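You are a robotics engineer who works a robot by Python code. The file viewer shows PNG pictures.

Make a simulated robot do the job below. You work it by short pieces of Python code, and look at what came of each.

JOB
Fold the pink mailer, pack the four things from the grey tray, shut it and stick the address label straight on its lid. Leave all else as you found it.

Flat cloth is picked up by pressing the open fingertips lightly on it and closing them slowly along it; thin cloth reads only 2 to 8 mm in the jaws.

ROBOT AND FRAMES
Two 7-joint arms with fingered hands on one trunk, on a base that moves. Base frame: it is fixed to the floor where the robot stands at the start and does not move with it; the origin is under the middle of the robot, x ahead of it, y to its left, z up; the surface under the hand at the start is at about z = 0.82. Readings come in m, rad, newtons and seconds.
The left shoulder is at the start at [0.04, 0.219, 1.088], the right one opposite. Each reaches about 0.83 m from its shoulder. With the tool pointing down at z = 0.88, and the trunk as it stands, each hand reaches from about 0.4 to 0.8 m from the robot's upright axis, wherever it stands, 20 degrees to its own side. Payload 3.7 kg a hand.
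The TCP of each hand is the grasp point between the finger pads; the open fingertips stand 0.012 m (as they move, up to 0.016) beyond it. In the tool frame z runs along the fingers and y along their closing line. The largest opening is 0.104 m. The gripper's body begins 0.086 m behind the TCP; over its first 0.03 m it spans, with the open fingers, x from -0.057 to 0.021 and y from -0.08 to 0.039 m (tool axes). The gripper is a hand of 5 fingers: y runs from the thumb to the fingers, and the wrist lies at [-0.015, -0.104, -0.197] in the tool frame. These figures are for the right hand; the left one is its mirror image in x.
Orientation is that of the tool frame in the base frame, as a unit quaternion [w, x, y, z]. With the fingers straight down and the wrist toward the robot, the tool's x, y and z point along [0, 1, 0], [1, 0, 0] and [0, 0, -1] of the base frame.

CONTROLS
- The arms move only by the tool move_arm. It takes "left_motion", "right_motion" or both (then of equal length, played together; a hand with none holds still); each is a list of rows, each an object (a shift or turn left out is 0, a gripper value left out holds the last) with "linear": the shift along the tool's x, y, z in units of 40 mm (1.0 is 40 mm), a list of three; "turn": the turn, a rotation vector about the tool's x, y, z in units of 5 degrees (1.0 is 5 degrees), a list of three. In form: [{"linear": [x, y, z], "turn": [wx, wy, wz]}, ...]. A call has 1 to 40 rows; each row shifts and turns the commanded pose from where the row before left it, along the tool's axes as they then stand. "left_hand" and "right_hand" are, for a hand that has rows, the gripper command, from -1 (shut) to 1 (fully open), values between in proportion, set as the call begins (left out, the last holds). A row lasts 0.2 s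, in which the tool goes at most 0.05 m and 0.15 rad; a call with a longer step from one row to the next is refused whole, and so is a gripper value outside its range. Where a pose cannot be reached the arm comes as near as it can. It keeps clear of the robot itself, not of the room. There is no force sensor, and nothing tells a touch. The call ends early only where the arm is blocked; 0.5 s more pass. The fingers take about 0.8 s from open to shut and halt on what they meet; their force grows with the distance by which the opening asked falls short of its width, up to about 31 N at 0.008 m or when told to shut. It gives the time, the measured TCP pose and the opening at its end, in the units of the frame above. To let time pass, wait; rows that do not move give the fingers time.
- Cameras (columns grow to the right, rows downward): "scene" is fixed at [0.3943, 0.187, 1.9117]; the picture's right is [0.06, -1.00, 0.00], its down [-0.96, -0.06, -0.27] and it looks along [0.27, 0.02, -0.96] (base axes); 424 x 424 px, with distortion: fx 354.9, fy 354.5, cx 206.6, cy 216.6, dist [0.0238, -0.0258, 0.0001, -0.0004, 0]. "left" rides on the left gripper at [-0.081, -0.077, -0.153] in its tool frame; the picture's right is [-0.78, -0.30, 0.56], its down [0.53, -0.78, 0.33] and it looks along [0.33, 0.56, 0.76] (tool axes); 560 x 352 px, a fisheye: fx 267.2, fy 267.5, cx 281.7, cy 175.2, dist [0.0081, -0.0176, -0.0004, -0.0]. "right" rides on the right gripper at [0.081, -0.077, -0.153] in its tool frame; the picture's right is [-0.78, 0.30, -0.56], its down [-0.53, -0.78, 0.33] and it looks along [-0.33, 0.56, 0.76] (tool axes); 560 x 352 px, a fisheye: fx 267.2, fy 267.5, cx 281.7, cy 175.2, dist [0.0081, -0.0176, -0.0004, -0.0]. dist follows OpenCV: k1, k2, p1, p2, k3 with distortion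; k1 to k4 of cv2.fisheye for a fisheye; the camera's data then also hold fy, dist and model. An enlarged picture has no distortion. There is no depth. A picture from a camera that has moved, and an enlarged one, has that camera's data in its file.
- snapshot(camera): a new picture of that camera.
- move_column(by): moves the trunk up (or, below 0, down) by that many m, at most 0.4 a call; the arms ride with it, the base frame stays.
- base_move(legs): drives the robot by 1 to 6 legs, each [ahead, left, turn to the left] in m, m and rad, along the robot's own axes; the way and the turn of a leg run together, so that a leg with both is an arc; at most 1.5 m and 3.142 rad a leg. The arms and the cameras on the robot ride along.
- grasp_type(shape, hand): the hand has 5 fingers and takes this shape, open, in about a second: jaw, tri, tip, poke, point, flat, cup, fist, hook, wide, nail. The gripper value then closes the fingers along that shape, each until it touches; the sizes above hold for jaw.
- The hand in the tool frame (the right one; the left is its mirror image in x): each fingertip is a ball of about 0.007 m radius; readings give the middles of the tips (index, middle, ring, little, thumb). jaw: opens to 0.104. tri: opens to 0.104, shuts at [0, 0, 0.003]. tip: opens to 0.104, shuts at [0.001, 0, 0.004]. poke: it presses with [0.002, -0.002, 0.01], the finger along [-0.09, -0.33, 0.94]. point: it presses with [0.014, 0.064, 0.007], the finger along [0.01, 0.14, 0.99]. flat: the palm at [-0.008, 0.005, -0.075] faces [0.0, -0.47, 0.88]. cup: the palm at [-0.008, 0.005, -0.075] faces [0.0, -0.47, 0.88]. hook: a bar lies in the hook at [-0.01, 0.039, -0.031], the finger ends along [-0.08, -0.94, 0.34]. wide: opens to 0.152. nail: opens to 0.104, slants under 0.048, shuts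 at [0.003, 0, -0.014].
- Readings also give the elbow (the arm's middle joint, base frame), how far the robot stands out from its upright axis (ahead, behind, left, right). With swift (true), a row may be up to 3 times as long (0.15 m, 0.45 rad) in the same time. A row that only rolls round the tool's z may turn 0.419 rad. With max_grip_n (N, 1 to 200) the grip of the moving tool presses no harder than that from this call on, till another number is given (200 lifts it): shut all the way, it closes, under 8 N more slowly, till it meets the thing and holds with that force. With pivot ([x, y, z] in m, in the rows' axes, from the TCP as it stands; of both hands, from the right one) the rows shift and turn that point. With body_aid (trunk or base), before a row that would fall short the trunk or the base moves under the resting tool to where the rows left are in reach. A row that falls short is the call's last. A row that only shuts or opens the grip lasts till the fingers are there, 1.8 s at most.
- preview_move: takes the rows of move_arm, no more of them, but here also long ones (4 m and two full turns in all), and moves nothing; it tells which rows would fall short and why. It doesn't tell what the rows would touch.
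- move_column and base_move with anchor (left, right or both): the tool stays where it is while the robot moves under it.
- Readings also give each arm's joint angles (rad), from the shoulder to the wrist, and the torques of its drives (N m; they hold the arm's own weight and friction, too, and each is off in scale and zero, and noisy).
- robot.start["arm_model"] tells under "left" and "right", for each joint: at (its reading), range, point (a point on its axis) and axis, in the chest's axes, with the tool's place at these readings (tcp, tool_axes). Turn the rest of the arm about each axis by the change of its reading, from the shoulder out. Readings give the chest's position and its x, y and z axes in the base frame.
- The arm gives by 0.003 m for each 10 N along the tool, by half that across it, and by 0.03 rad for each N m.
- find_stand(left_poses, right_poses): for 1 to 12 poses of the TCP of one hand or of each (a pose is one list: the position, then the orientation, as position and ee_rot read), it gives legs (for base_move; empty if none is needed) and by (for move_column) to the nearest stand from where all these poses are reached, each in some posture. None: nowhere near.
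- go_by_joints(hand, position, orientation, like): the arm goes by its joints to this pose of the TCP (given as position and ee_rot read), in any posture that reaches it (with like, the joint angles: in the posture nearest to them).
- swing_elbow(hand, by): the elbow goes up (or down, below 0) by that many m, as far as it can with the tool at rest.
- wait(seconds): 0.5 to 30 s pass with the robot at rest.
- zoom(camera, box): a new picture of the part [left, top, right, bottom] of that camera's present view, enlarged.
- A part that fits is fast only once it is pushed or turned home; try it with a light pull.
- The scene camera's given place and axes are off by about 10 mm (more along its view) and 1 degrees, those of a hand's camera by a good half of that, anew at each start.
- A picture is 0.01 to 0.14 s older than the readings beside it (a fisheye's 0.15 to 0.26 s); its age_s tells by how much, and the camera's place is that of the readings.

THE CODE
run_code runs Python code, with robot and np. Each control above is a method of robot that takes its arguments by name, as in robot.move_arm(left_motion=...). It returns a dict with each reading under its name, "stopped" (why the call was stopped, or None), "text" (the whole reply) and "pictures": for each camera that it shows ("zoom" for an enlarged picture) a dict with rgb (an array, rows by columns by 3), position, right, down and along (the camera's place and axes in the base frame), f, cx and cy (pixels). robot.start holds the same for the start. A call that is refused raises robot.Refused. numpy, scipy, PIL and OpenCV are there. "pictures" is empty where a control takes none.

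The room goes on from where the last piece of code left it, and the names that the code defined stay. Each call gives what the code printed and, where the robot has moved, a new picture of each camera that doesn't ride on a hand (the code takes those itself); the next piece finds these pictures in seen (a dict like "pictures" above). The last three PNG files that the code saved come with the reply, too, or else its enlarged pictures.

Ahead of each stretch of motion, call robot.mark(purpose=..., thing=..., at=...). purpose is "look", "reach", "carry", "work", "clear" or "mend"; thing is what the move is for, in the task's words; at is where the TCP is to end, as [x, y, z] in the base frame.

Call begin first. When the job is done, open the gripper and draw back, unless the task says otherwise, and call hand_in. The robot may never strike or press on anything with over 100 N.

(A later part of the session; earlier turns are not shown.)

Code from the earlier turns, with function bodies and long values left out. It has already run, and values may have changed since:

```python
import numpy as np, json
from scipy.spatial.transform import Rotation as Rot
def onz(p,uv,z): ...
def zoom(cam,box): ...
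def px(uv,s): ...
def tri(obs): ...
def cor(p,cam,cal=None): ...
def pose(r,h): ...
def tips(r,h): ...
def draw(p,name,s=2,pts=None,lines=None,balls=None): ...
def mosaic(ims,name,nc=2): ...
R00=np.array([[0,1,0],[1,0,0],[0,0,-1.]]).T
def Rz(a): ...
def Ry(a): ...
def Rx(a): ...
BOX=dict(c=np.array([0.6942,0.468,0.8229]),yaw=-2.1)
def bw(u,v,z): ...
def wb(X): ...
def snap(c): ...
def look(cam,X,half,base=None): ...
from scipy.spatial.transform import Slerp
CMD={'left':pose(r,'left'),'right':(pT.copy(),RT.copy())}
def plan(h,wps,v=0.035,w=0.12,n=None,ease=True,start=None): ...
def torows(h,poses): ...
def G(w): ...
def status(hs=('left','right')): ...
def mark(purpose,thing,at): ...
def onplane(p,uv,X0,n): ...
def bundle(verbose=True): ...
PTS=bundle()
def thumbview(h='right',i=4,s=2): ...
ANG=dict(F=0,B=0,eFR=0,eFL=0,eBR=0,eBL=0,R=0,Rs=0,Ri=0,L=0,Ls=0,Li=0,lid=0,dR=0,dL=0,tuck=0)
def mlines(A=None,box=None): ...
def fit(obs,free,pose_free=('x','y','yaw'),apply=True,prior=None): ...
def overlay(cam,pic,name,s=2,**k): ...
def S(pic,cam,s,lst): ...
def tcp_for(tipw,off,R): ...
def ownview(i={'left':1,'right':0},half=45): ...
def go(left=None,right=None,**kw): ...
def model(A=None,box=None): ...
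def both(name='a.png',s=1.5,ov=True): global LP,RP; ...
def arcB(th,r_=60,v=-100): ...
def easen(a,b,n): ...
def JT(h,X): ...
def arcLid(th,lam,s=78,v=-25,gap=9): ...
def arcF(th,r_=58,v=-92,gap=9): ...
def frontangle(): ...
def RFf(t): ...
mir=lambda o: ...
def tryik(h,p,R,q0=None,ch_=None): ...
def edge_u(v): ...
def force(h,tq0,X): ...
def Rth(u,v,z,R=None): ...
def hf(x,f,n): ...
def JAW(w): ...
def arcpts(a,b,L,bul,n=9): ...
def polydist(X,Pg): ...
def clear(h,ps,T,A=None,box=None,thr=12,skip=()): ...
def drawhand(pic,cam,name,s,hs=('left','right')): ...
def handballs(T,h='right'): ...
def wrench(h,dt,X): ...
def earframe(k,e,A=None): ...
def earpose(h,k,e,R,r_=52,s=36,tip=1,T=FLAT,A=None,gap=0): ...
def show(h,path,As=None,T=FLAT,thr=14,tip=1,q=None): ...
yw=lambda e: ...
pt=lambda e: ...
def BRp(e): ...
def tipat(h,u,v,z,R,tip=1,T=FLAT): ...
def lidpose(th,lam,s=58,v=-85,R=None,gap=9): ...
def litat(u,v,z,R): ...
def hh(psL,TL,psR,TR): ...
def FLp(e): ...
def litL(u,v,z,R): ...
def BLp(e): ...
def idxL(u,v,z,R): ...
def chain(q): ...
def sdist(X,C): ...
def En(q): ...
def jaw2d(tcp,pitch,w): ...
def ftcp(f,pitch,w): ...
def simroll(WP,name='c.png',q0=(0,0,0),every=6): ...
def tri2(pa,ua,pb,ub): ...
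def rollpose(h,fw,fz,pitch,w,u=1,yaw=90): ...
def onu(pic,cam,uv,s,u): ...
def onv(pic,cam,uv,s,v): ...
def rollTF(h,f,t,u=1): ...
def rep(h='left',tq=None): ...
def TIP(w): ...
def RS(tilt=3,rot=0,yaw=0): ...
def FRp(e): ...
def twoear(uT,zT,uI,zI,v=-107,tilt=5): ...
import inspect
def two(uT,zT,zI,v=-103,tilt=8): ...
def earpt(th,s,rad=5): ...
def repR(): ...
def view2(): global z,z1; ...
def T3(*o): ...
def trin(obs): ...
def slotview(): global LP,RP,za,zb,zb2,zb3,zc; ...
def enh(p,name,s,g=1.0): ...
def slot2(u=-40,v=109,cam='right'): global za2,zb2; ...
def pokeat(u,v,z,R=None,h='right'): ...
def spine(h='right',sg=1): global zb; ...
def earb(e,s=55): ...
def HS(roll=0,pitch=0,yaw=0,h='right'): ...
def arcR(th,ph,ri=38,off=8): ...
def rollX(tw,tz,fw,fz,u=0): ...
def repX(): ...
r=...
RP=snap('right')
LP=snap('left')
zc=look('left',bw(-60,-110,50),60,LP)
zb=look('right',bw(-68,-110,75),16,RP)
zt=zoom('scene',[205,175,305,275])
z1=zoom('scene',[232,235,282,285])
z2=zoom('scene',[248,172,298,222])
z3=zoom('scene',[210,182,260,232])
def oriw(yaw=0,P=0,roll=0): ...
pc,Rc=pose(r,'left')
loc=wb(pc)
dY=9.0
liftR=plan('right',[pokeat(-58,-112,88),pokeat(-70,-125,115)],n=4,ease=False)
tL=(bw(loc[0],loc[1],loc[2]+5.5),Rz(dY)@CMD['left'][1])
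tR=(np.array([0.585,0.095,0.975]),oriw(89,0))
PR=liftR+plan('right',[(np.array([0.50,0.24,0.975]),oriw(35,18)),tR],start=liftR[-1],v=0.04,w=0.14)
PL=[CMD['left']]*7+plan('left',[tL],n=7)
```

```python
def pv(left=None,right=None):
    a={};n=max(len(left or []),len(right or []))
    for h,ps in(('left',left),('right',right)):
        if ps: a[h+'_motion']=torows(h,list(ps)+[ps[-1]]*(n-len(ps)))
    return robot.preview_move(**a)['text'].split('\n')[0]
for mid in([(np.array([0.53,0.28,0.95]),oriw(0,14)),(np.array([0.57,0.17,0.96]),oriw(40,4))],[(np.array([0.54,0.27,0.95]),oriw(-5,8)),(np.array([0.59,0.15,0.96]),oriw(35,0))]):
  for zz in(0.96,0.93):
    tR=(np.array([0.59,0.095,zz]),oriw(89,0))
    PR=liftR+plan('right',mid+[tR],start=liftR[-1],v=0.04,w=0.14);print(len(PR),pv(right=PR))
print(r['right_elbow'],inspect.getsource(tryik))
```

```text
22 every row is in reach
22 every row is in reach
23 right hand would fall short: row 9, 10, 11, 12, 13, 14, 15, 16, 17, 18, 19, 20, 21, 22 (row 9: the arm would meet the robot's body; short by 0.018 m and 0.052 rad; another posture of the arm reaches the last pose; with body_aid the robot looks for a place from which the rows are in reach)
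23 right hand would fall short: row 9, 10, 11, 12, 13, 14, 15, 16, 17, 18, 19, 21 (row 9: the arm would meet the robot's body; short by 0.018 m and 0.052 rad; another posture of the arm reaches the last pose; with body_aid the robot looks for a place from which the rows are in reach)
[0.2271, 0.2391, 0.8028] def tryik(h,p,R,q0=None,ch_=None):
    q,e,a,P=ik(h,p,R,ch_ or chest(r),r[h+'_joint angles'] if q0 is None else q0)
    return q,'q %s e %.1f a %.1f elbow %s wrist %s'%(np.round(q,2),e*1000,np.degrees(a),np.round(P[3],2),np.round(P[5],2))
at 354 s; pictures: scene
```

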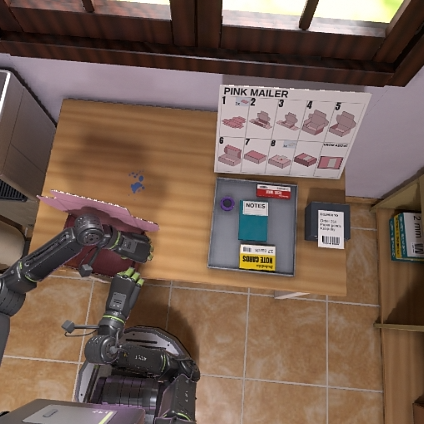

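```python
tR=(np.array([0.59,0.095,0.95]),oriw(89,0))
PR=liftR+plan('right',[(np.array([0.53,0.28,0.95]),oriw(0,14)),(np.array([0.57,0.17,0.96]),oriw(40,4)),tR],start=liftR[-1],v=0.04,w=0.14)
PL=[CMD['left']]*10+plan('left',[tL],n=8)
mark('carry','pink mailer: square it on the table',tL[0])
go(left=PL,right=PR)
r=robot.grasp_type(shape='wide',hand='right');print(r['right_fingertips'],r['right_grip_width'],r['right_elbow'])
both('b.png',1.5,True)
```

```text
t 358.6
left box [  -1.4 -123.1   27.7] err mm [-1.2 -1.5 -6.8] deg [ 0.4  0.5 -0.4] w 0.0017 q [ 1.21  0.08 -1.06  1.13  1.45 -1.31 -0.7 ] tq [18.55, -1.17, 3.51, 2.38, 0.39, 0.6, -0.02]
right box [  14.2 -372.4  127.7] err mm [ 0.5 -0.7  1. ] deg [ 0.1  0.1 -0.1] w 0.0001 q [ 1.28  0.75 -0.65  0.98  1.64 -1.93 -1.33] tq [15.59, 2.45, 4.05, 2.72, 0.53, 0.16, 0.2]
[[0.0054, 0.0792, -0.0125], [-0.0119, 0.0779, -0.0103], [-0.0276, 0.0736, -0.0109], [-0.0474, 0.0693, -0.0286], [-0.0005, -0.0796, -0.0107]] 0.1459 [0.3285, 0.019, 1.0377]
at 360 s; pictures: scene, b.png
```

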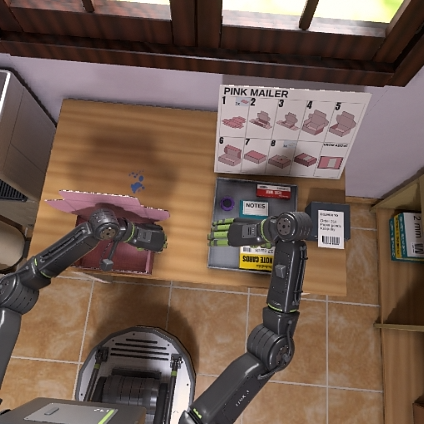

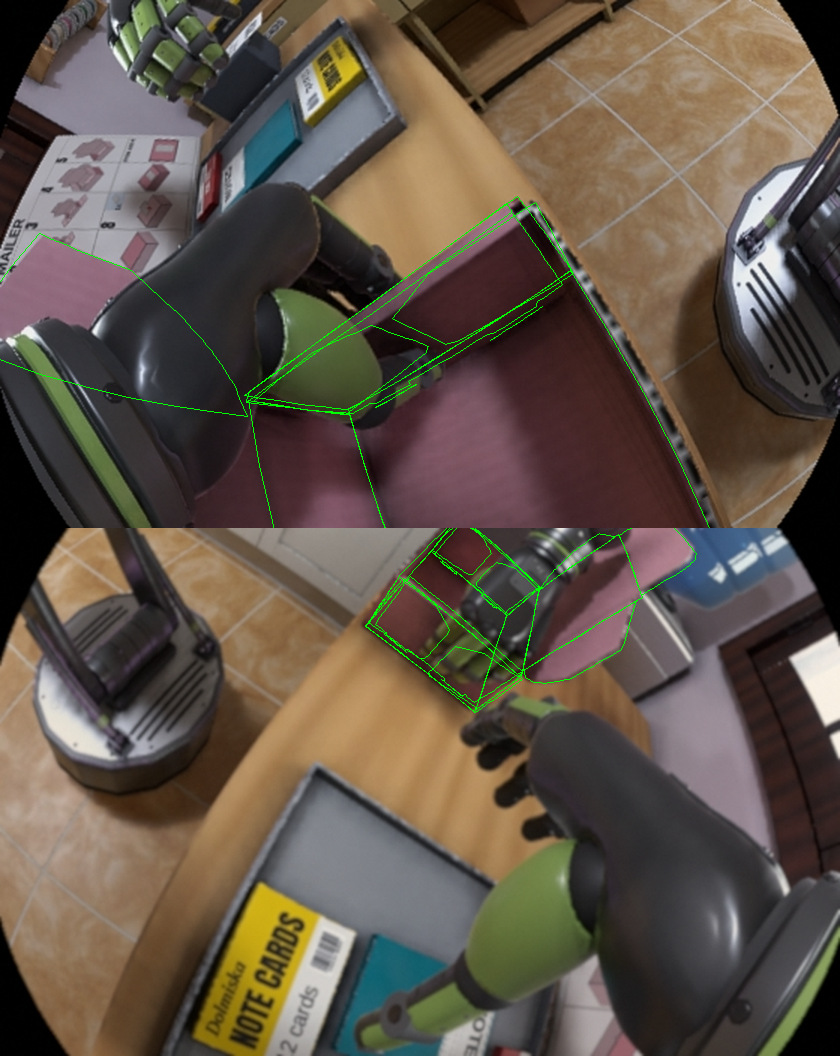

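```python
RP0=RP;zr0=zoom('right',[110,215,247,352]);zl0=zoom('left',[120,5,270,155])
pc0=pose(r,'left');mark('carry','pink mailer: slide it fully onto the table',pc0[0]+[0.1,-0.055,0])
r=robot.base_move(legs=[[0.102,-0.052,0]]);print(r['stopped'],r['robot x, y, heading'],r['chest position'])
for h in('left','right'): CMD[h]=pose(r,h)
BOX['c']=BOX['c']+(CMD['left'][0]-pc0[0])*[1,1,0];status()
z=zoom('scene',[40,130,210,300]);overlay('scene',z,'a.png',2);both('b.png',1.5,False)
mosaic([draw(cor(zr0,'right'),'c.png',1.25),draw(cor(zl0,'left'),'c.png',1.25)],'c.png',2)
```

```text
None [0.1713, 0.3997, -0.037] [0.1724, 0.4007, 1.0926]
left box [  -1.4 -123.1   29.3] err mm [0. 0. 0.] deg [0. 0. 0.] w 0.002 q [ 1.21  0.08 -1.07  1.14  1.45 -1.31 -0.7 ] tq [18.76, -0.78, 3.99, 2.5, 0.37, 0.67, -0.09]
right box [  13.3 -372.3  126.2] err mm [0. 0. 0.] deg [0. 0. 0.] w 0.1519 q [ 1.28  0.75 -0.65  0.98  1.64 -1.92 -1.33] tq [15.08, 3.31, 4.42, 2.65, 0.72, 0.2, 0.2]
at 361 s; pictures: scene, a.png, b.png, c.png
```

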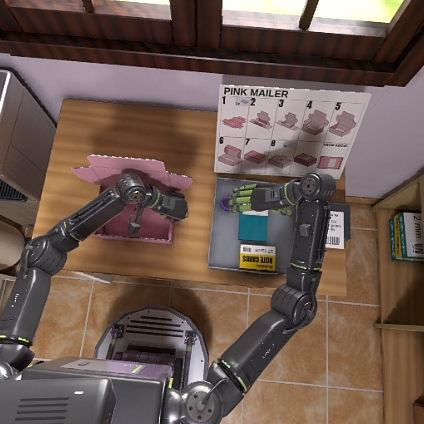

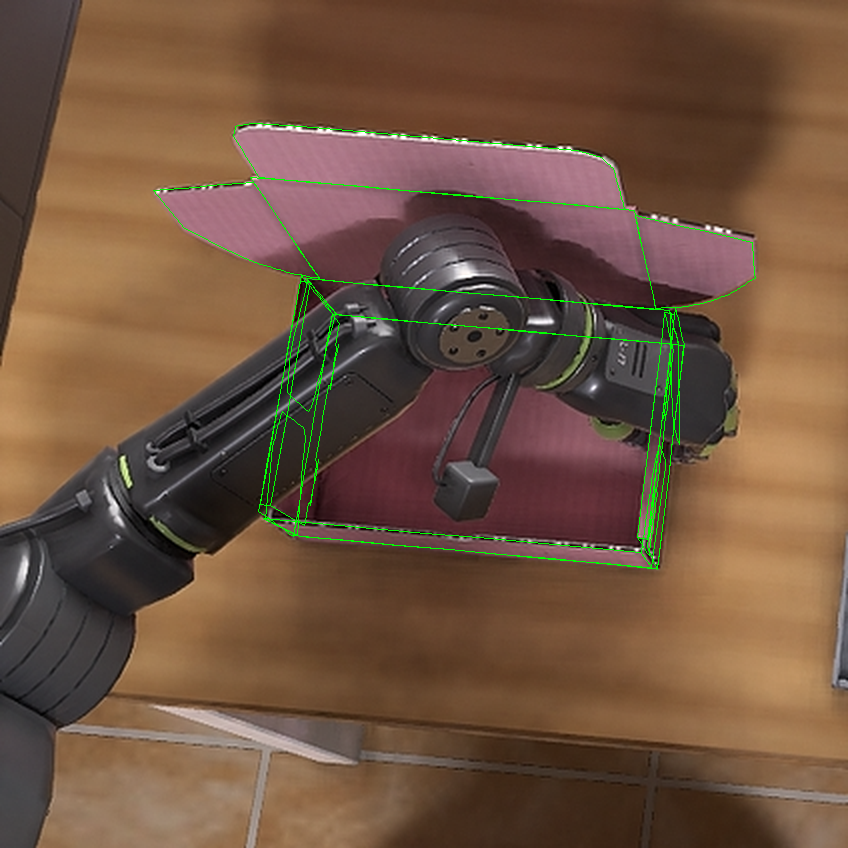

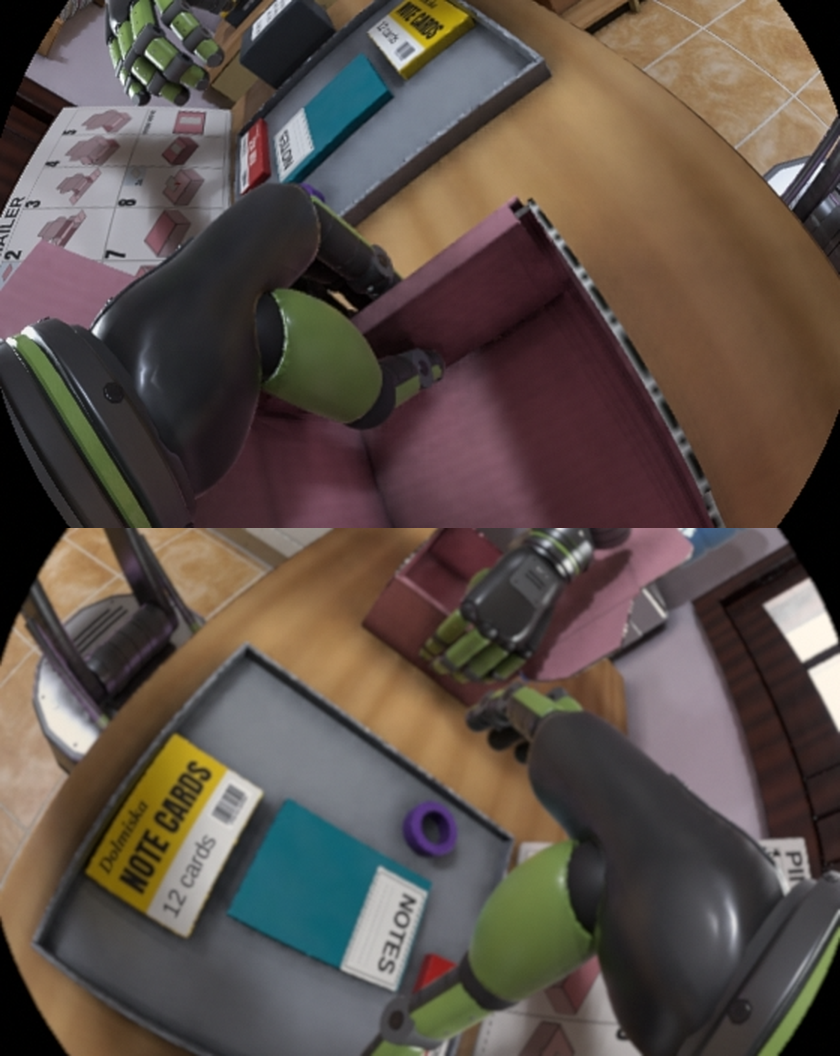

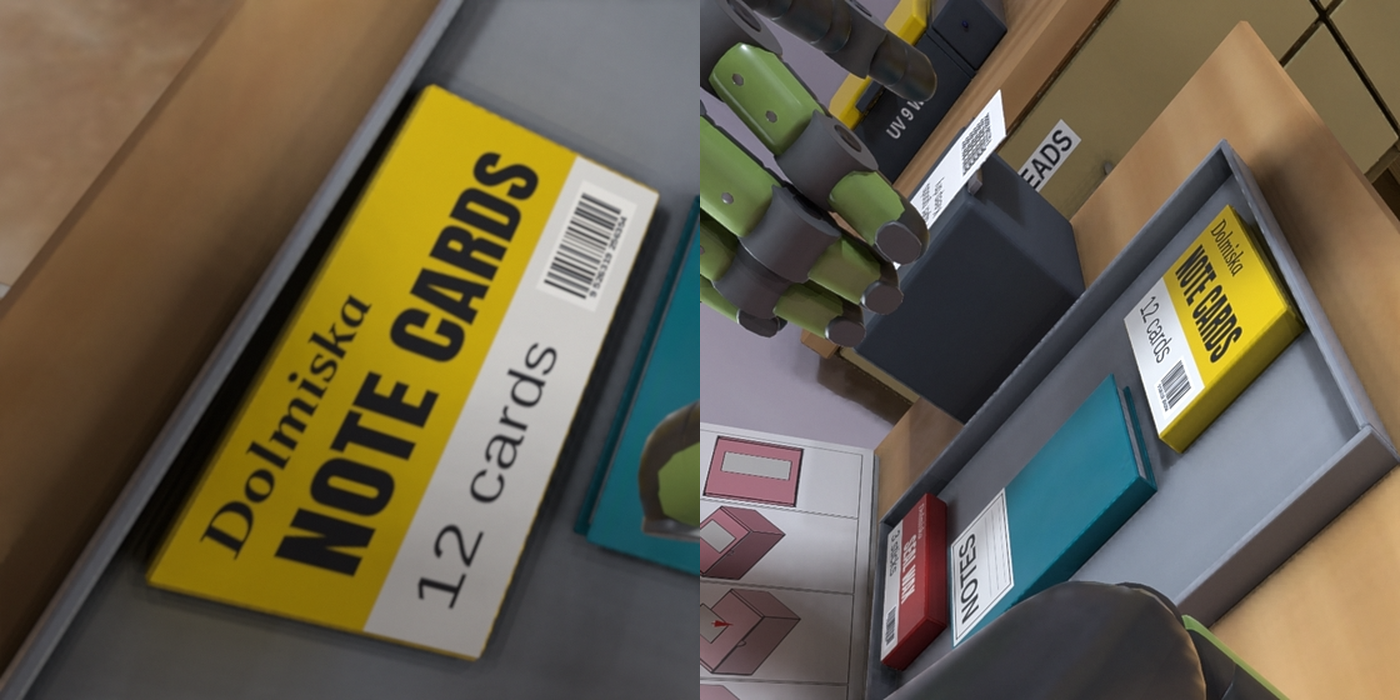

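```python
ZT=cor(zt,'scene');R1=cor(RP,'right');R0=cor(zr0,'right');L0=cor(zl0,'left');L1=cor(LP,'left')
def T(nm,*o):
    X,e=tri([(p,px(uv,s)) for p,uv,s in o]);PTS[nm]=X;print(nm,np.round(X,4),e)
T('note_nl',(ZT,(354,677),2.5),(R1,(287,799-528),1.5),(L0,(1145-700,479),1.25))
T('note_nr',(ZT,(658,696),2.5),(R1,(230,912-528),1.5),(L0,(1113-700,374),1.25),(R0,(587,538),1.25))
T('note_fl',(ZT,(376,265),2.5),(R1,(432,882-528),1.5),(L0,(955-700,646),1.25))
T('note_fr',(ZT,(671,286),2.5),(R1,(394,991-528),1.5))
T('card_nl',(ZT,(366,984),2.5),(R1,(177,734-528),1.5),(R0,(429,85),1.25),(L0,(1288-700,305),1.25))
T('card_nr',(ZT,(740,1010),2.5),(R1,(86,872-528),1.5),(R0,(146,580),1.25),(L0,(1226-700,204),1.25))
T('card_fl',(ZT,(376,732),2.5),(R1,(264,790-528),1.5),(R0,(660,193),1.25),(L0,(1160-700,437),1.25))
T('card_fr',(ZT,(745,757),2.5),(R1,(187,936-528),1.5),(R0,(480,659),1.25),(L0,(1124-700,318),1.25))
T('card_fl_bot',(ZT,(370,745),2.5),(L0,(1181-700,453),1.25))
T('wax_nl',(ZT,(550,214),2.5),(R1,(428,955-528),1.5),(L0,(925-700,615),1.25))
T('wax_fl',(ZT,(557,97),2.5),(L0,(881-700,660),1.25))
T('wax_nr',(ZT,(903,247),2.5),(L0,(925-700,493),1.25))
T('wax_fr',(ZT,(907,126),2.5),(L0,(888-700,527),1.25))
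T('wax_nl_bot',(ZT,(545,226),2.5),(L0,(947-700,626),1.25))
T('tape',(ZT,(239,298),2.5),(R1,(432,826-528),1.5))
T('tray_nl',(ZT,(31,984),2.5),(R1,(247,645-528),1.5),(L0,(1368-700,424),1.25))
T('tray_nr',(R1,(33,942-528),1.5),(L0,(1223-700,141),1.25))
T('tray_fr',(ZT,(979,105),2.5),(L0,(880-700,520),1.25))
print('tape dia',np.linalg.norm(onz(ZT,px((166,296),2.5),PTS['tape'][2])-onz(ZT,px((313,300),2.5),PTS['tape'][2])))
```

```text
note_nl [0.6324 0.0886 0.8332] [0.0023, 0.0031, 0.0014]
note_nr [ 0.6314 -0.0017  0.8347] [0.0027, 0.0037, 0.0021, 0.0027]
note_fl [0.7576 0.0855 0.8401] [0.0039, 0.0017, 0.0029]
note_fr [ 0.7615 -0.0042  0.8299] [0.003, 0.003]
card_nl [0.5411 0.0816 0.8375] [0.0016, 0.0024, 0.0027, 0.0021]
card_nr [ 0.5401 -0.0268  0.8391] [0.0014, 0.0029, 0.0027, 0.0038]
card_fl [0.6151 0.0816 0.8375] [0.0024, 0.0038, 0.0025, 0.0024]
card_fr [ 0.6136 -0.0276  0.8382] [0.0026, 0.0035, 0.0024, 0.0021]
card_fl_bot [0.6165 0.0814 0.8256] [0.0009, 0.0009]
wax_nl [0.7804 0.0329 0.8351] [0.0027, 0.0047, 0.0022]
wax_fl [0.8209 0.0308 0.8364] [0.0003, 0.0003]
wax_nr [ 0.7794 -0.076   0.8366] [0.0009, 0.0009]
wax_fr [ 0.8154 -0.0779  0.839 ] [0.0019, 0.0019]
wax_nl_bot [0.7828 0.0322 0.8247] [0.0, 0.0]
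tape [0.7441 0.1284 0.8422] [0.0039, 0.0039]
tray_nl [0.538  0.1791 0.8382] [0.0013, 0.001, 0.0021]
tray_nr [ 0.5267 -0.0827  0.8388] [0.0025, 0.0025]
tray_fr [ 0.8256 -0.1002  0.8374] [0.0006, 0.0006]
tape dia 0.0447677481699413
at 361 s; pictures: none, as the robot has not moved
```

```python
def SIDE(h,yaw=0,pitch=0,roll=0):
    "hand level, pointing inward at the box; yaw turns the fingers toward the robot, pitch tips them down, roll follows the lid"
    sg=1 if h=='left' else -1;z_=np.array([0,-sg,0.]);y_=np.array([1.,0,0]);M=np.c_[np.cross(y_,z_),y_,z_]
    return Rz(BOX['yaw'])@Ry(-roll)@Rz(-sg*yaw)@Rx(sg*pitch)@M
print(np.round(SIDE('left',10,15),2),np.round(SIDE('right',10,15),2))
GW=lambda w:float(np.clip(w/0.152*2-1,-1,1))
pc,Rc=CMD['left'];Rw=SIDE('left',5,20)
sl=Slerp([0,1],Rot.from_matrix([Rc,Rw]))
wl=[(bw(-3,-118,105),Rc),(bw(-12,-60,140),sl(0.05).as_matrix()),(bw(-25,90,165),sl(0.45).as_matrix()),(bw(-15,205,155),Rw)]
PL=[CMD['left']]+plan('left',wl,v=0.04,w=0.14);RN=oriw(88.8,0.8)
PR=plan('right',[(np.array([0.687,0.042,0.865]),RN)],n=8)
print(len(PL),pv(PL,PR))
for ps in PL[3::2]: print(np.round(wb(ps[0])),clear('left',ps,JAW(0.04),thr=15))
```

```text
[[ 0.05  0.98 -0.2 ]
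 [ 0.25 -0.2  -0.95]
 [-0.97  0.   -0.26]] [[-0.04  0.99 -0.14]
 [ 0.26  0.14  0.96]
 [ 0.97  0.   -0.26]]
22 every row is in reach
[  -2. -121.   87.] Ri/thT:12 Rs/thT:12
[ -9. -81. 133.] 
[-16. -19. 150.] 
[-22.  36. 160.] 
[-25.  83. 165.] 
[-25. 120. 165.] 
[-24. 153. 164.] 
[-21. 181. 161.] 
[-17. 199. 158.] 
[-15. 205. 155.]
at 361 s; pictures: scene
```

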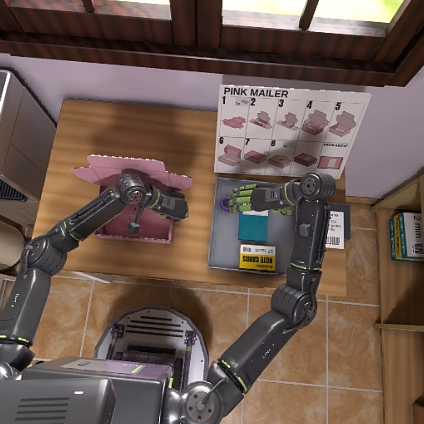

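```python
mark('reach','notebook',PR[-1][0])
go(left=[CMD['left']]+PL,right=[CMD['right']]*2+plan('right',[(np.array([0.687,0.042,0.865]),RN)],n=12),lg=G(0.045),rg=GW(0.108))
r=robot.grasp_type(shape='poke',hand='left');print(r['left_fingertips'],r['right_fingertips'],r['right_grip_width'])
ANG.update(Rs=85,Ri=95,Ls=85,Li=95)
z=zoom('scene',[60,160,190,290]);enh(cor(z,'scene'),'a.png',2,0.7);RP=snap('right')
NB=np.array([PTS[k]*[1,1,0]+[0,0,0.8345] for k in('note_nl','note_nr','note_fr','note_fl','note_nl')])
draw(cor(RP,'right'),'b.png',2,lines=[NB],balls=tips(r,'right'));print(np.round(tips(r,'right'),4))
```

```text
t 368.0
left box [-14.7 207.  152.8] err mm [ 0.3  2.  -2.2] deg [ 0.   0.  -0.2] w 0.0463 q [ 0.5   1.07 -0.33  1.7   2.1  -0.88  0.4 ] tq [11.73, 6.02, 4.3, 2.1, 0.53, 0.83, -0.13]
right box [  14.1 -365.7   42.8] err mm [1.8 2.5 1.1] deg [-0.2  0.2  0.1] w 0.1074 q [ 1.13  0.78 -0.74  0.99  1.69 -1.75 -1.43] tq [15.11, 4.47, 4.63, 2.29, 0.69, 0.07, 0.15]
[[-0.0019, 0.0025, 0.0047], [0.0089, -0.0027, -0.0418], [0.0251, -0.0079, -0.0496], [0.0381, -0.0083, -0.0561], [-0.0097, 0.0017, -0.0384]] [[0.0058, 0.0595, 0.0019], [-0.0117, 0.0614, 0.0028], [-0.0269, 0.0605, -0.0015], [-0.0434, 0.0591, -0.0206], [0.0001, -0.0615, 0.0003]] 0.1074
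[[ 0.6842  0.1038  0.8648]
 [ 0.7017  0.1054  0.8639]
 [ 0.7169  0.1041  0.8681]
 [ 0.7335  0.1022  0.8871]
 [ 0.6875 -0.0173  0.8652]]
at 370 s; pictures: scene, a.png, b.png
```

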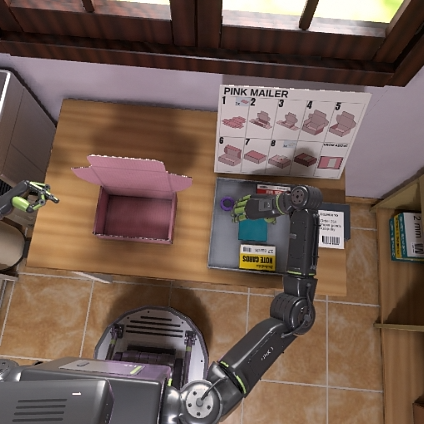

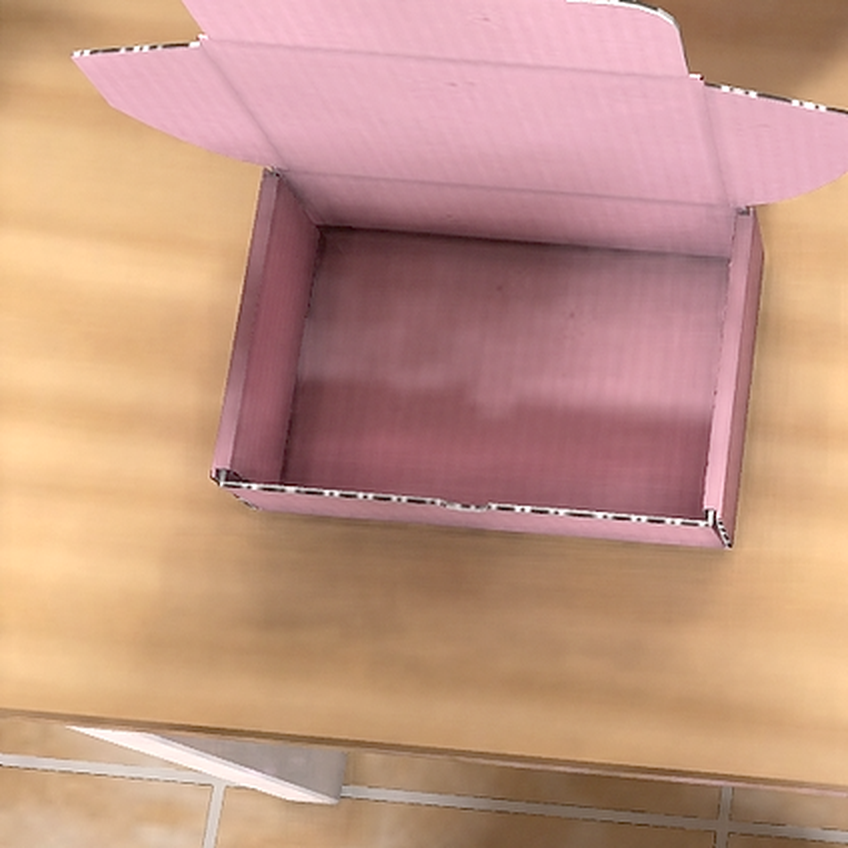

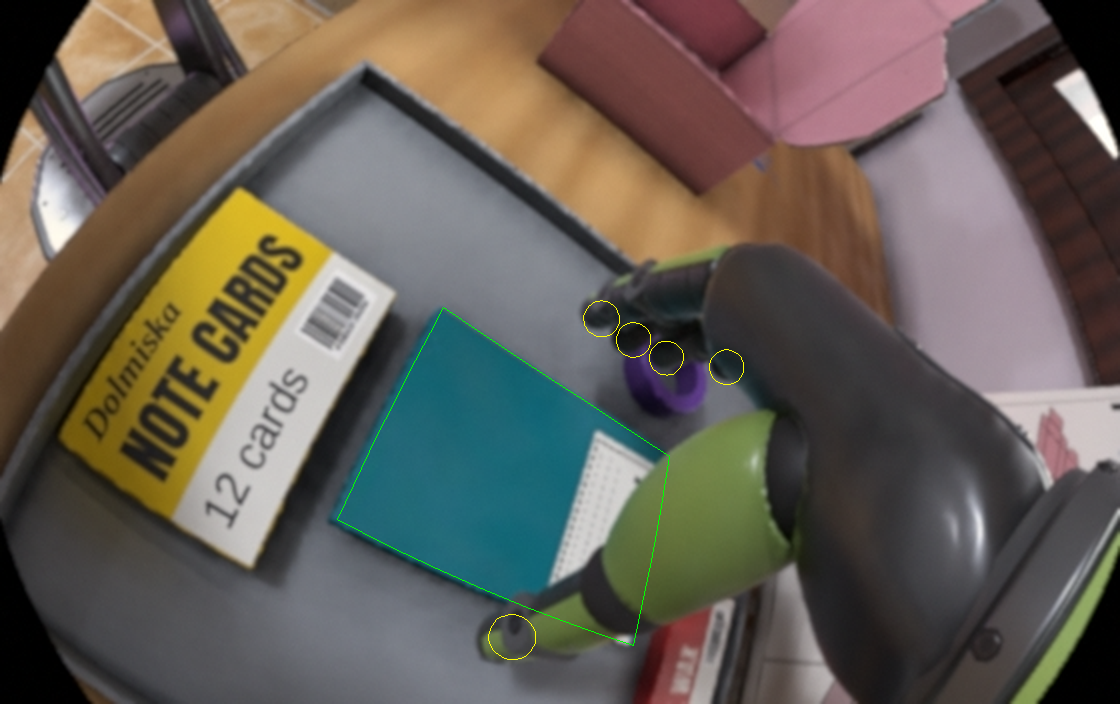

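```python
ps=(np.array([0.6865,0.0405,0.8318]),RN)
mark('reach','notebook',ps[0])
go(right=plan('right',[ps],n=4),quiet=True);print(np.round(tips(r,'right'),4).tolist())
go(right=[ps]*4,rg=-1,max_grip_n=20)
print(np.round(tips(r,'right'),4).tolist());RP=snap('right');zb=zoom('right',[170,120,400,350]);draw(cor(zb,'right'),'b.png',1.5)
```

```text
[[0.6827, 0.1016, 0.8344], [0.7002, 0.1032, 0.8335], [0.7154, 0.102, 0.8378], [0.7319, 0.0999, 0.8569], [0.6862, -0.0195, 0.8336]]
t 372.2
left box [-14.9 207.2 152.9] err mm [ 0.1  2.2 -2.1] deg [ 0.1 -0.  -0.4] w 0.0 q [ 0.5   1.07 -0.33  1.7   2.1  -0.88  0.4 ] tq [10.89, 6.1, 4.5, 2.22, 0.56, 0.67, -0.13]
right box [  13.1 -367.9   12.3] err mm [1.2 1.8 3.8] deg [0.1 0.  0.1] w 0.0955 q [ 1.08  0.77 -0.73  0.96  1.68 -1.71 -1.49] tq [13.17, 3.97, 3.02, 2.35, 0.38, 0.1, 0.14]
[[0.6827, 0.092, 0.8321], [0.7005, 0.1025, 0.8337], [0.7159, 0.0916, 0.8366], [0.7322, 0.1013, 0.8574], [0.6871, -0.0144, 0.8311]]
at 372 s; pictures: scene, b.png
```

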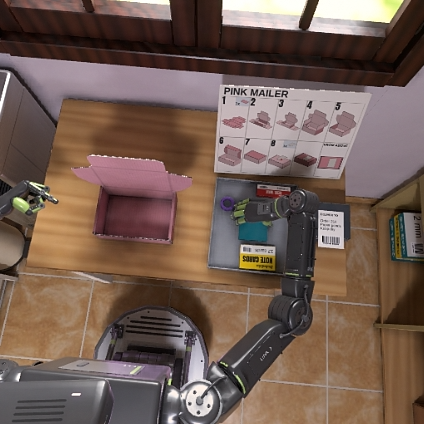

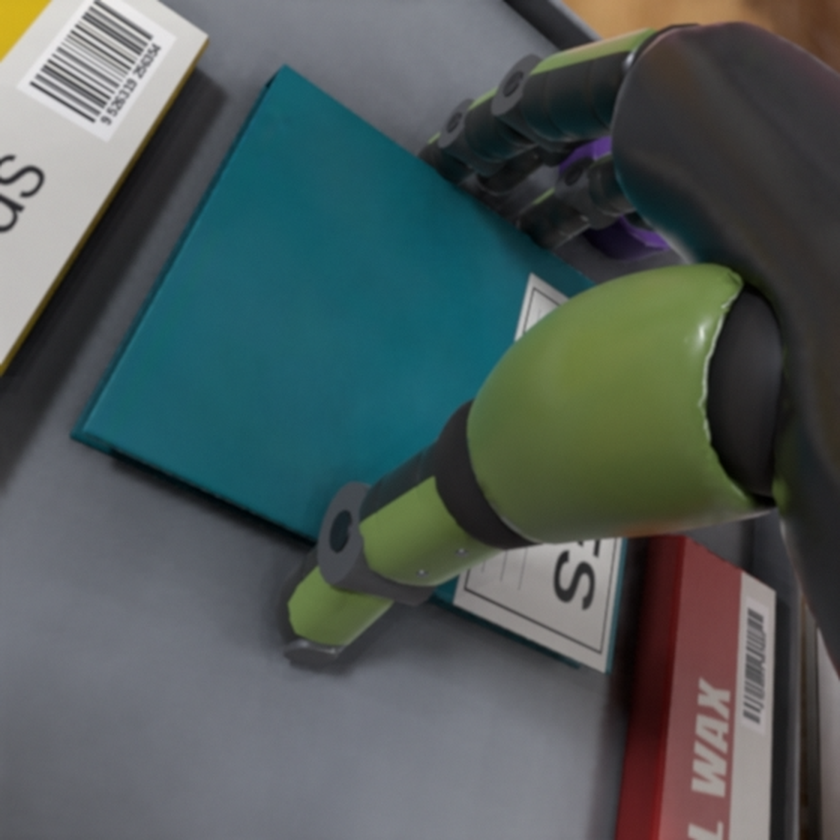

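```python
ps=(np.array([0.6865,0.0405,0.8345]),RN)
go(right=[ps]*6,rg=-1)
print(np.round(tips(r,'right'),4).tolist());zb=zoom('right',[170,120,400,350]);draw(cor(zb,'right'),'b.png',1.5)
```

```text
t 373.6
left box [-14.8 207.2 152.8] err mm [ 0.2  2.2 -2.2] deg [-0.1 -0.1 -0.4] w 0.0 q [ 0.5   1.07 -0.33  1.7   2.1  -0.88  0.4 ] tq [11.33, 6.21, 4.76, 2.1, 0.56, 0.69, -0.16]
right box [  13.3 -367.7   13.3] err mm [1.4 2.  2.1] deg [0.1 0.  0.1] w 0.091 q [ 1.08  0.78 -0.73  0.97  1.68 -1.71 -1.48] tq [13.9, 4.05, 3.75, 2.27, 0.42, 0.02, 0.2]
[[0.6836, 0.0925, 0.8335], [0.6998, 0.0958, 0.8318], [0.718, 0.0931, 0.8362], [0.732, 0.0991, 0.8571], [0.6869, -0.0074, 0.8323]]
at 374 s; pictures: scene, b.png
```

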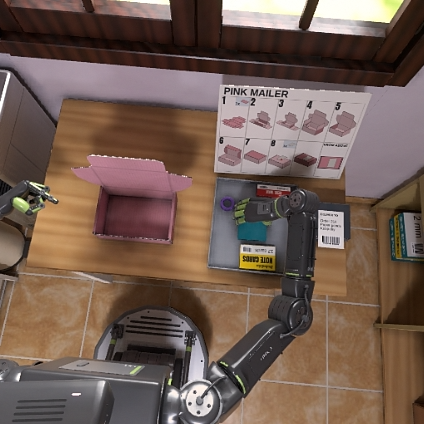

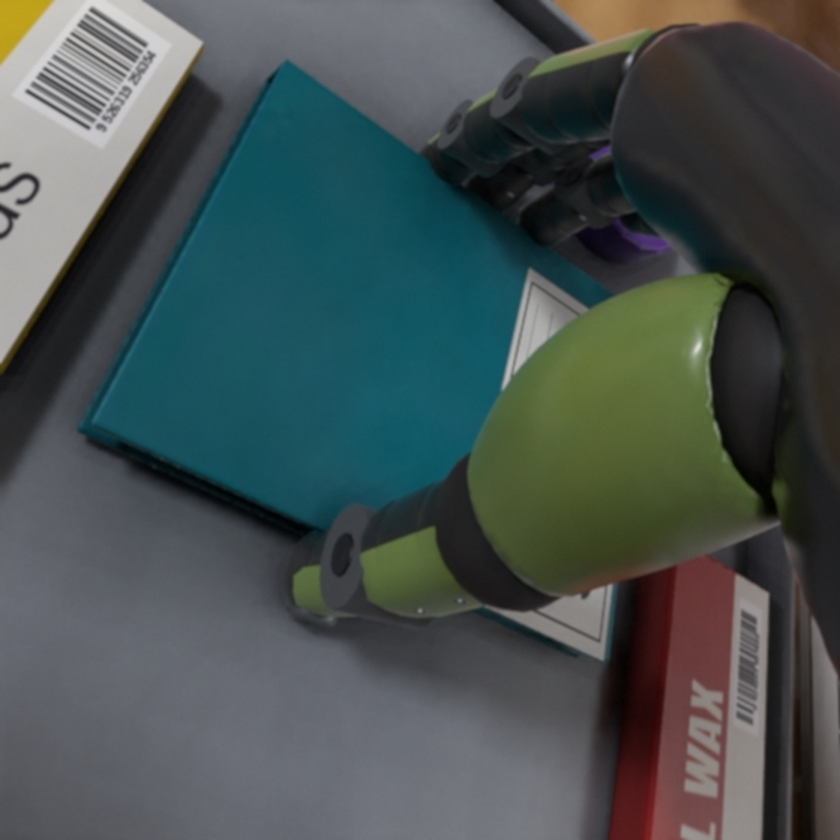

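```python
obs=S(z,'scene',2,[((221,484),'F',2),((714,523),'F',1),((729,547),'R',0),((321,225),'B',3),((272,172),'B',2),((743,209),'B',1),((204,37),'lid',2),((698,76),'lid',1)])
obs=[o for o in obs if not(o[3]=='B' and o[4]==3)]
fit(obs,['F','B','lid'])
pg=pose(r,'right');nbc=np.array([0.6965,0.0425,0.8245]);offN=pg[1].T@(nbc-pg[0])
mark('carry','notebook',bw(-5,30,12))
go(right=plan('right',[(np.array([0.6865,0.043,0.842]),RN),(np.array([0.686,0.06,0.885]),RN)],v=0.016,n=5))
print(np.round(tips(r,'right'),4).tolist());zb=zoom('right',[170,120,400,350]);LP=snap('left');zc=look('left',pose(r,'right')[0],40,LP)
mosaic([draw(cor(zb,'right'),'b.png',1.25),draw(cor(zc,'left'),'b.png',1.25)],'b.png',2)
```

```text
{'F': 87.2, 'B': 91.3, 'lid': -4.4} {'c': array([0.6859, 0.4095, 0.8233]), 'yaw': np.float64(-1.3201843927947945)} rms 1.53
t 374.9
left box [-12.7 208.2 152.8] err mm [ 0.2  2.1 -2.2] deg [-0.1 -0.1 -0.4] w 0.0 q [ 0.5   1.07 -0.33  1.7   2.1  -0.87  0.4 ] tq [10.69, 6.28, 4.34, 1.84, 0.56, 0.74, -0.15]
right box [   9.3 -348.3   62.6] err mm [1.2 1.1 0.9] deg [-0.1  0.1  0.1] w 0.09 q [ 1.14  0.78 -0.71  1.06  1.69 -1.77 -1.35] tq [15.65, 3.48, 4.95, 2.02, 0.75, 0.12, 0.16]
[[0.6824, 0.1095, 0.8827], [0.6989, 0.113, 0.8815], [0.7166, 0.1106, 0.8861], [0.7313, 0.1178, 0.9061], [0.6861, 0.0112, 0.8818]]
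at 375 s; pictures: scene, b.png
```

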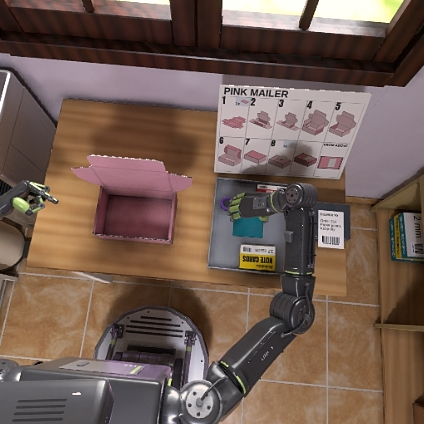

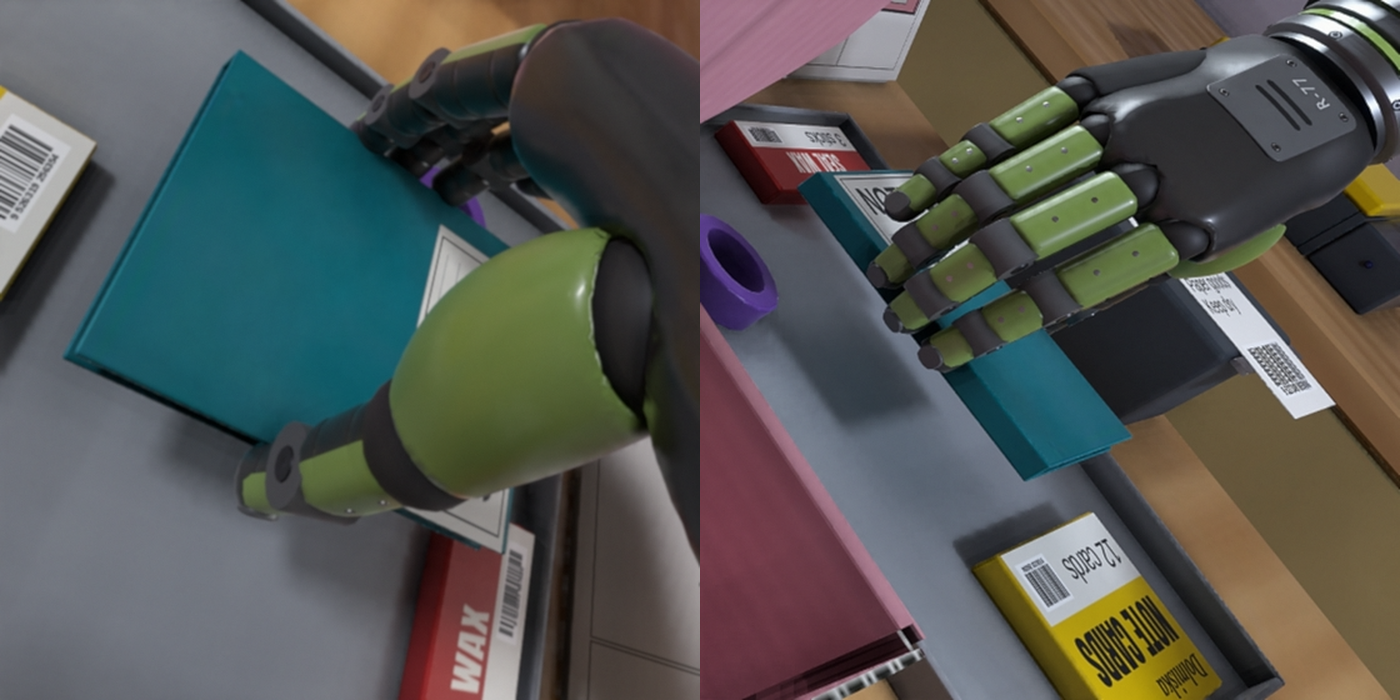

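```python
RB=oriw(90+BOX['yaw'],0.8)
def nbpose(u,v,z): return (bw(u,v,z)-RB@offN,RB)
wps=[(np.array([0.678,0.15,0.925]),RN),nbpose(-10,-110,102),nbpose(0,20,98),nbpose(2,28,80)]
go(right=plan('right',wps,v=0.038))
RP=snap('right');LP=snap('left');z=zoom('scene',[60,160,190,290]);overlay('scene',z,'a.png',2);mosaic([overlay('left',LP,'b.png',1.5),overlay('right',RP,'b.png',1.5)],'b.png',1)
```

```text
t 378.7
left box [-13.1 208.6 152.4] err mm [-0.1  2.5 -2.6] deg [ 0.  -0.1  0.2] w 0.0 q [ 0.5   1.09 -0.35  1.72  2.11 -0.84  0.41] tq [10.9, 5.9, 4.74, 1.78, 0.53, 0.73, -0.16]
right box [-6.4 30.5 93.5] err mm [0.1 2.6 1.4] deg [-0.1  0.1  0.2] w 0.0902 q [ 1.24  0.16 -0.92  1.29  1.44 -1.47 -0.62] tq [16.81, -0.32, 5.88, 2.87, 0.5, 0.66, 0.2]
at 379 s; pictures: scene, a.png, b.png
```

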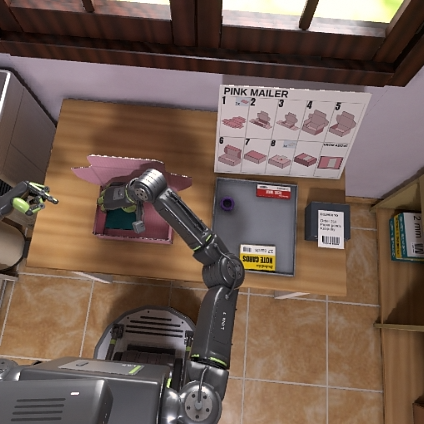

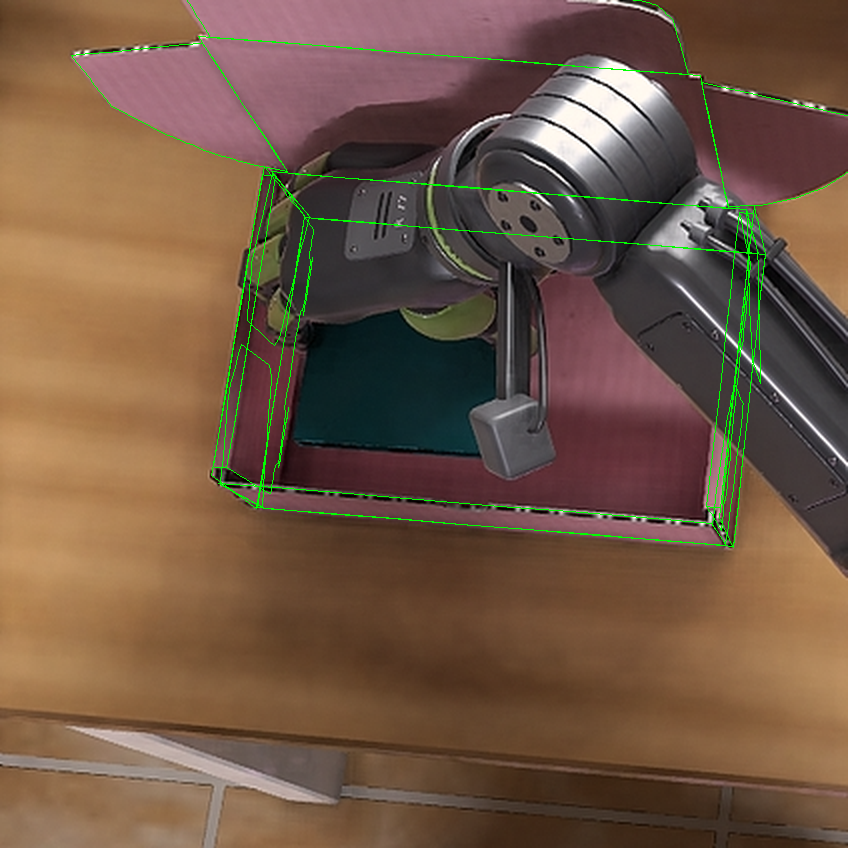

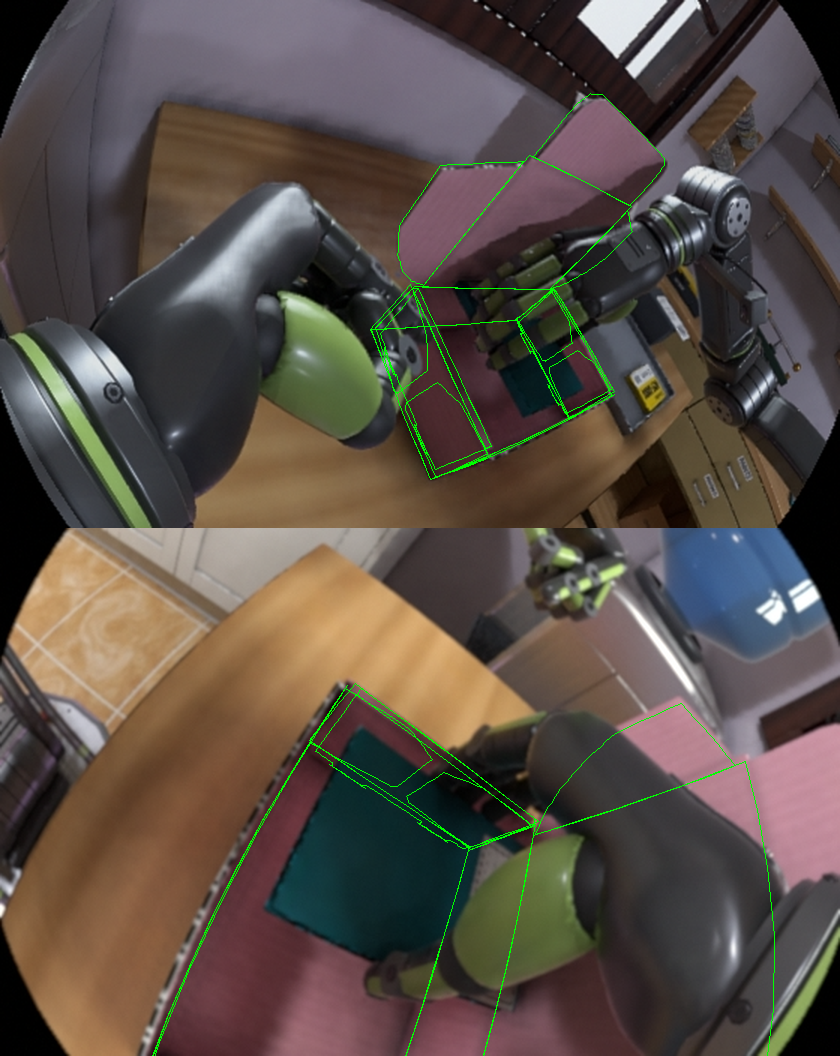

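```python
ne=wb(onz(cor(z,'scene'),px((297,440),2),0.8233+0.0915))[0];print(np.round(ne,1))
du=float(np.clip(-61.5-ne[0],-4,4));print(du)
wps=[nbpose(2+du,24,60),nbpose(2+du,24,12),nbpose(2+du,24,-1.5)]
go(right=plan('right',wps,v=0.018,n=8))
print(np.round(wb(tips(r,'right')),1).tolist());RP=snap('right');draw(cor(RP,'right'),'b.png',1.5)
```

```text
[-59.5  75.1  91.5]
-1.9656730847104242
t 380.8
left box [-13.2 208.6 152.5] err mm [-0.2  2.5 -2.5] deg [ 0.  -0.1  0.2] w 0.0 q [ 0.51  1.09 -0.35  1.72  2.11 -0.85  0.41] tq [10.96, 5.72, 4.76, 1.46, 0.56, 0.69, -0.12]
right box [-7.6 23.8 13.5] err mm [ 0.9 -0.   2.9] deg [-0.1  0.1  0.2] w 0.0902 q [ 1.11  0.2  -0.99  1.3   1.4  -1.35 -0.7 ] tq [16.1, -0.32, 5.49, 2.77, 0.39, 0.62, 0.12]
[[-13.5, 72.2, 10.3], [2.7, 74.9, 8.8], [19.4, 74.2, 13.2], [35.2, 81.5, 33.7], [-7.5, -26.1, 9.4]]
at 381 s; pictures: scene, b.png
```

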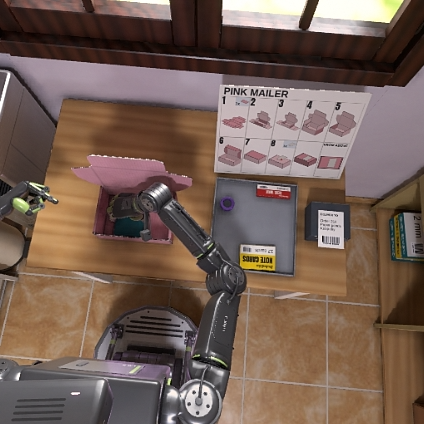

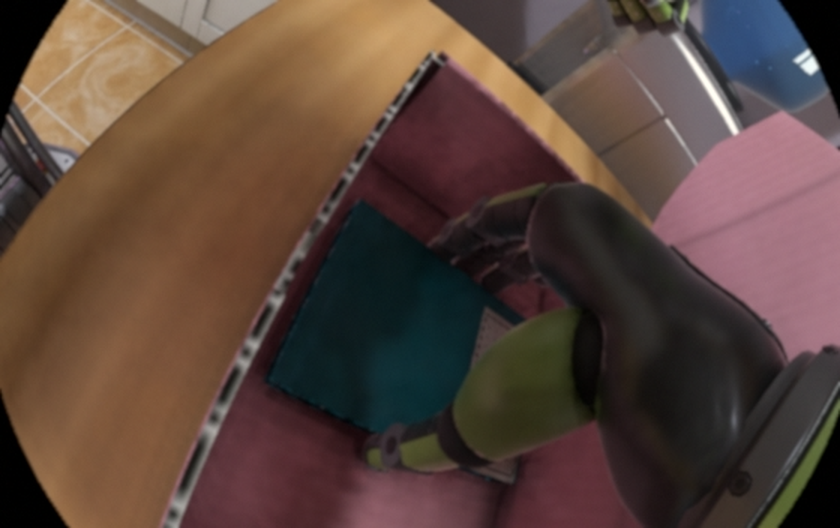

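```python
p0=CMD['right'][0];mark('clear','notebook',p0+[0,0,0.09])
up1=[CMD['right']]+plan('right',[(p0+[-0.004,0,0.085],RB)],n=4,ease=False)
go(right=up1,rg=GW(0.102),max_grip_n=20,quiet=True)
RC=oriw(89.5,0.8);wps=[(bw(-25,-80,125),RB),(np.array([0.585,0.12,0.92]),RC),(np.array([0.571,0.027,0.858]),RC)]
mark('reach','note cards',wps[-1][0])
go(right=plan('right',wps,v=0.04),rg=GW(0.128))
print(np.round(tips(r,'right'),4).tolist(),r['right_fingertips']);RP=snap('right')
CD=np.array([PTS[k]*[1,1,0]+[0,0,0.838] for k in('card_nl','card_nr','card_fr','card_fl','card_nl')])
draw(cor(RP,'right'),'b.png',2,lines=[CD],balls=tips(r,'right'));z=zoom('scene',[60,160,190,290]);enh(cor(z,'scene'),'a.png',2,0.7)
```

```text
t 386.6
left box [-13.7 206.7 152.6] err mm [-0.8  0.7 -2.4] deg [ 0.1 -0.1  0.2] w 0.0 q [ 0.51  1.09 -0.35  1.71  2.11 -0.85  0.41] tq [11.26, 6.13, 4.88, 2.18, 0.51, 0.7, -0.14]
right box [-105.3 -385.9   35.9] err mm [ 0.8 -0.9  1.2] deg [-0.1 -0.1  0.2] w 0.126 q [ 0.73  1.14 -0.53  1.54  1.89 -1.65 -1.31] tq [10.49, 8.27, 5.73, 0.97, 0.76, 0.09, 0.12]
[[0.5657, 0.0969, 0.8644], [0.5828, 0.097, 0.8631], [0.6, 0.0973, 0.8673], [0.614, 0.0917, 0.8857], [0.5708, -0.0452, 0.8635]] [[0.0065, 0.0708, -0.0044], [-0.0106, 0.071, -0.003], [-0.0278, 0.0715, -0.0072], [-0.0419, 0.0662, -0.0256], [0.0006, -0.0712, -0.0052]]
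at 387 s; pictures: scene, b.png, a.png
```

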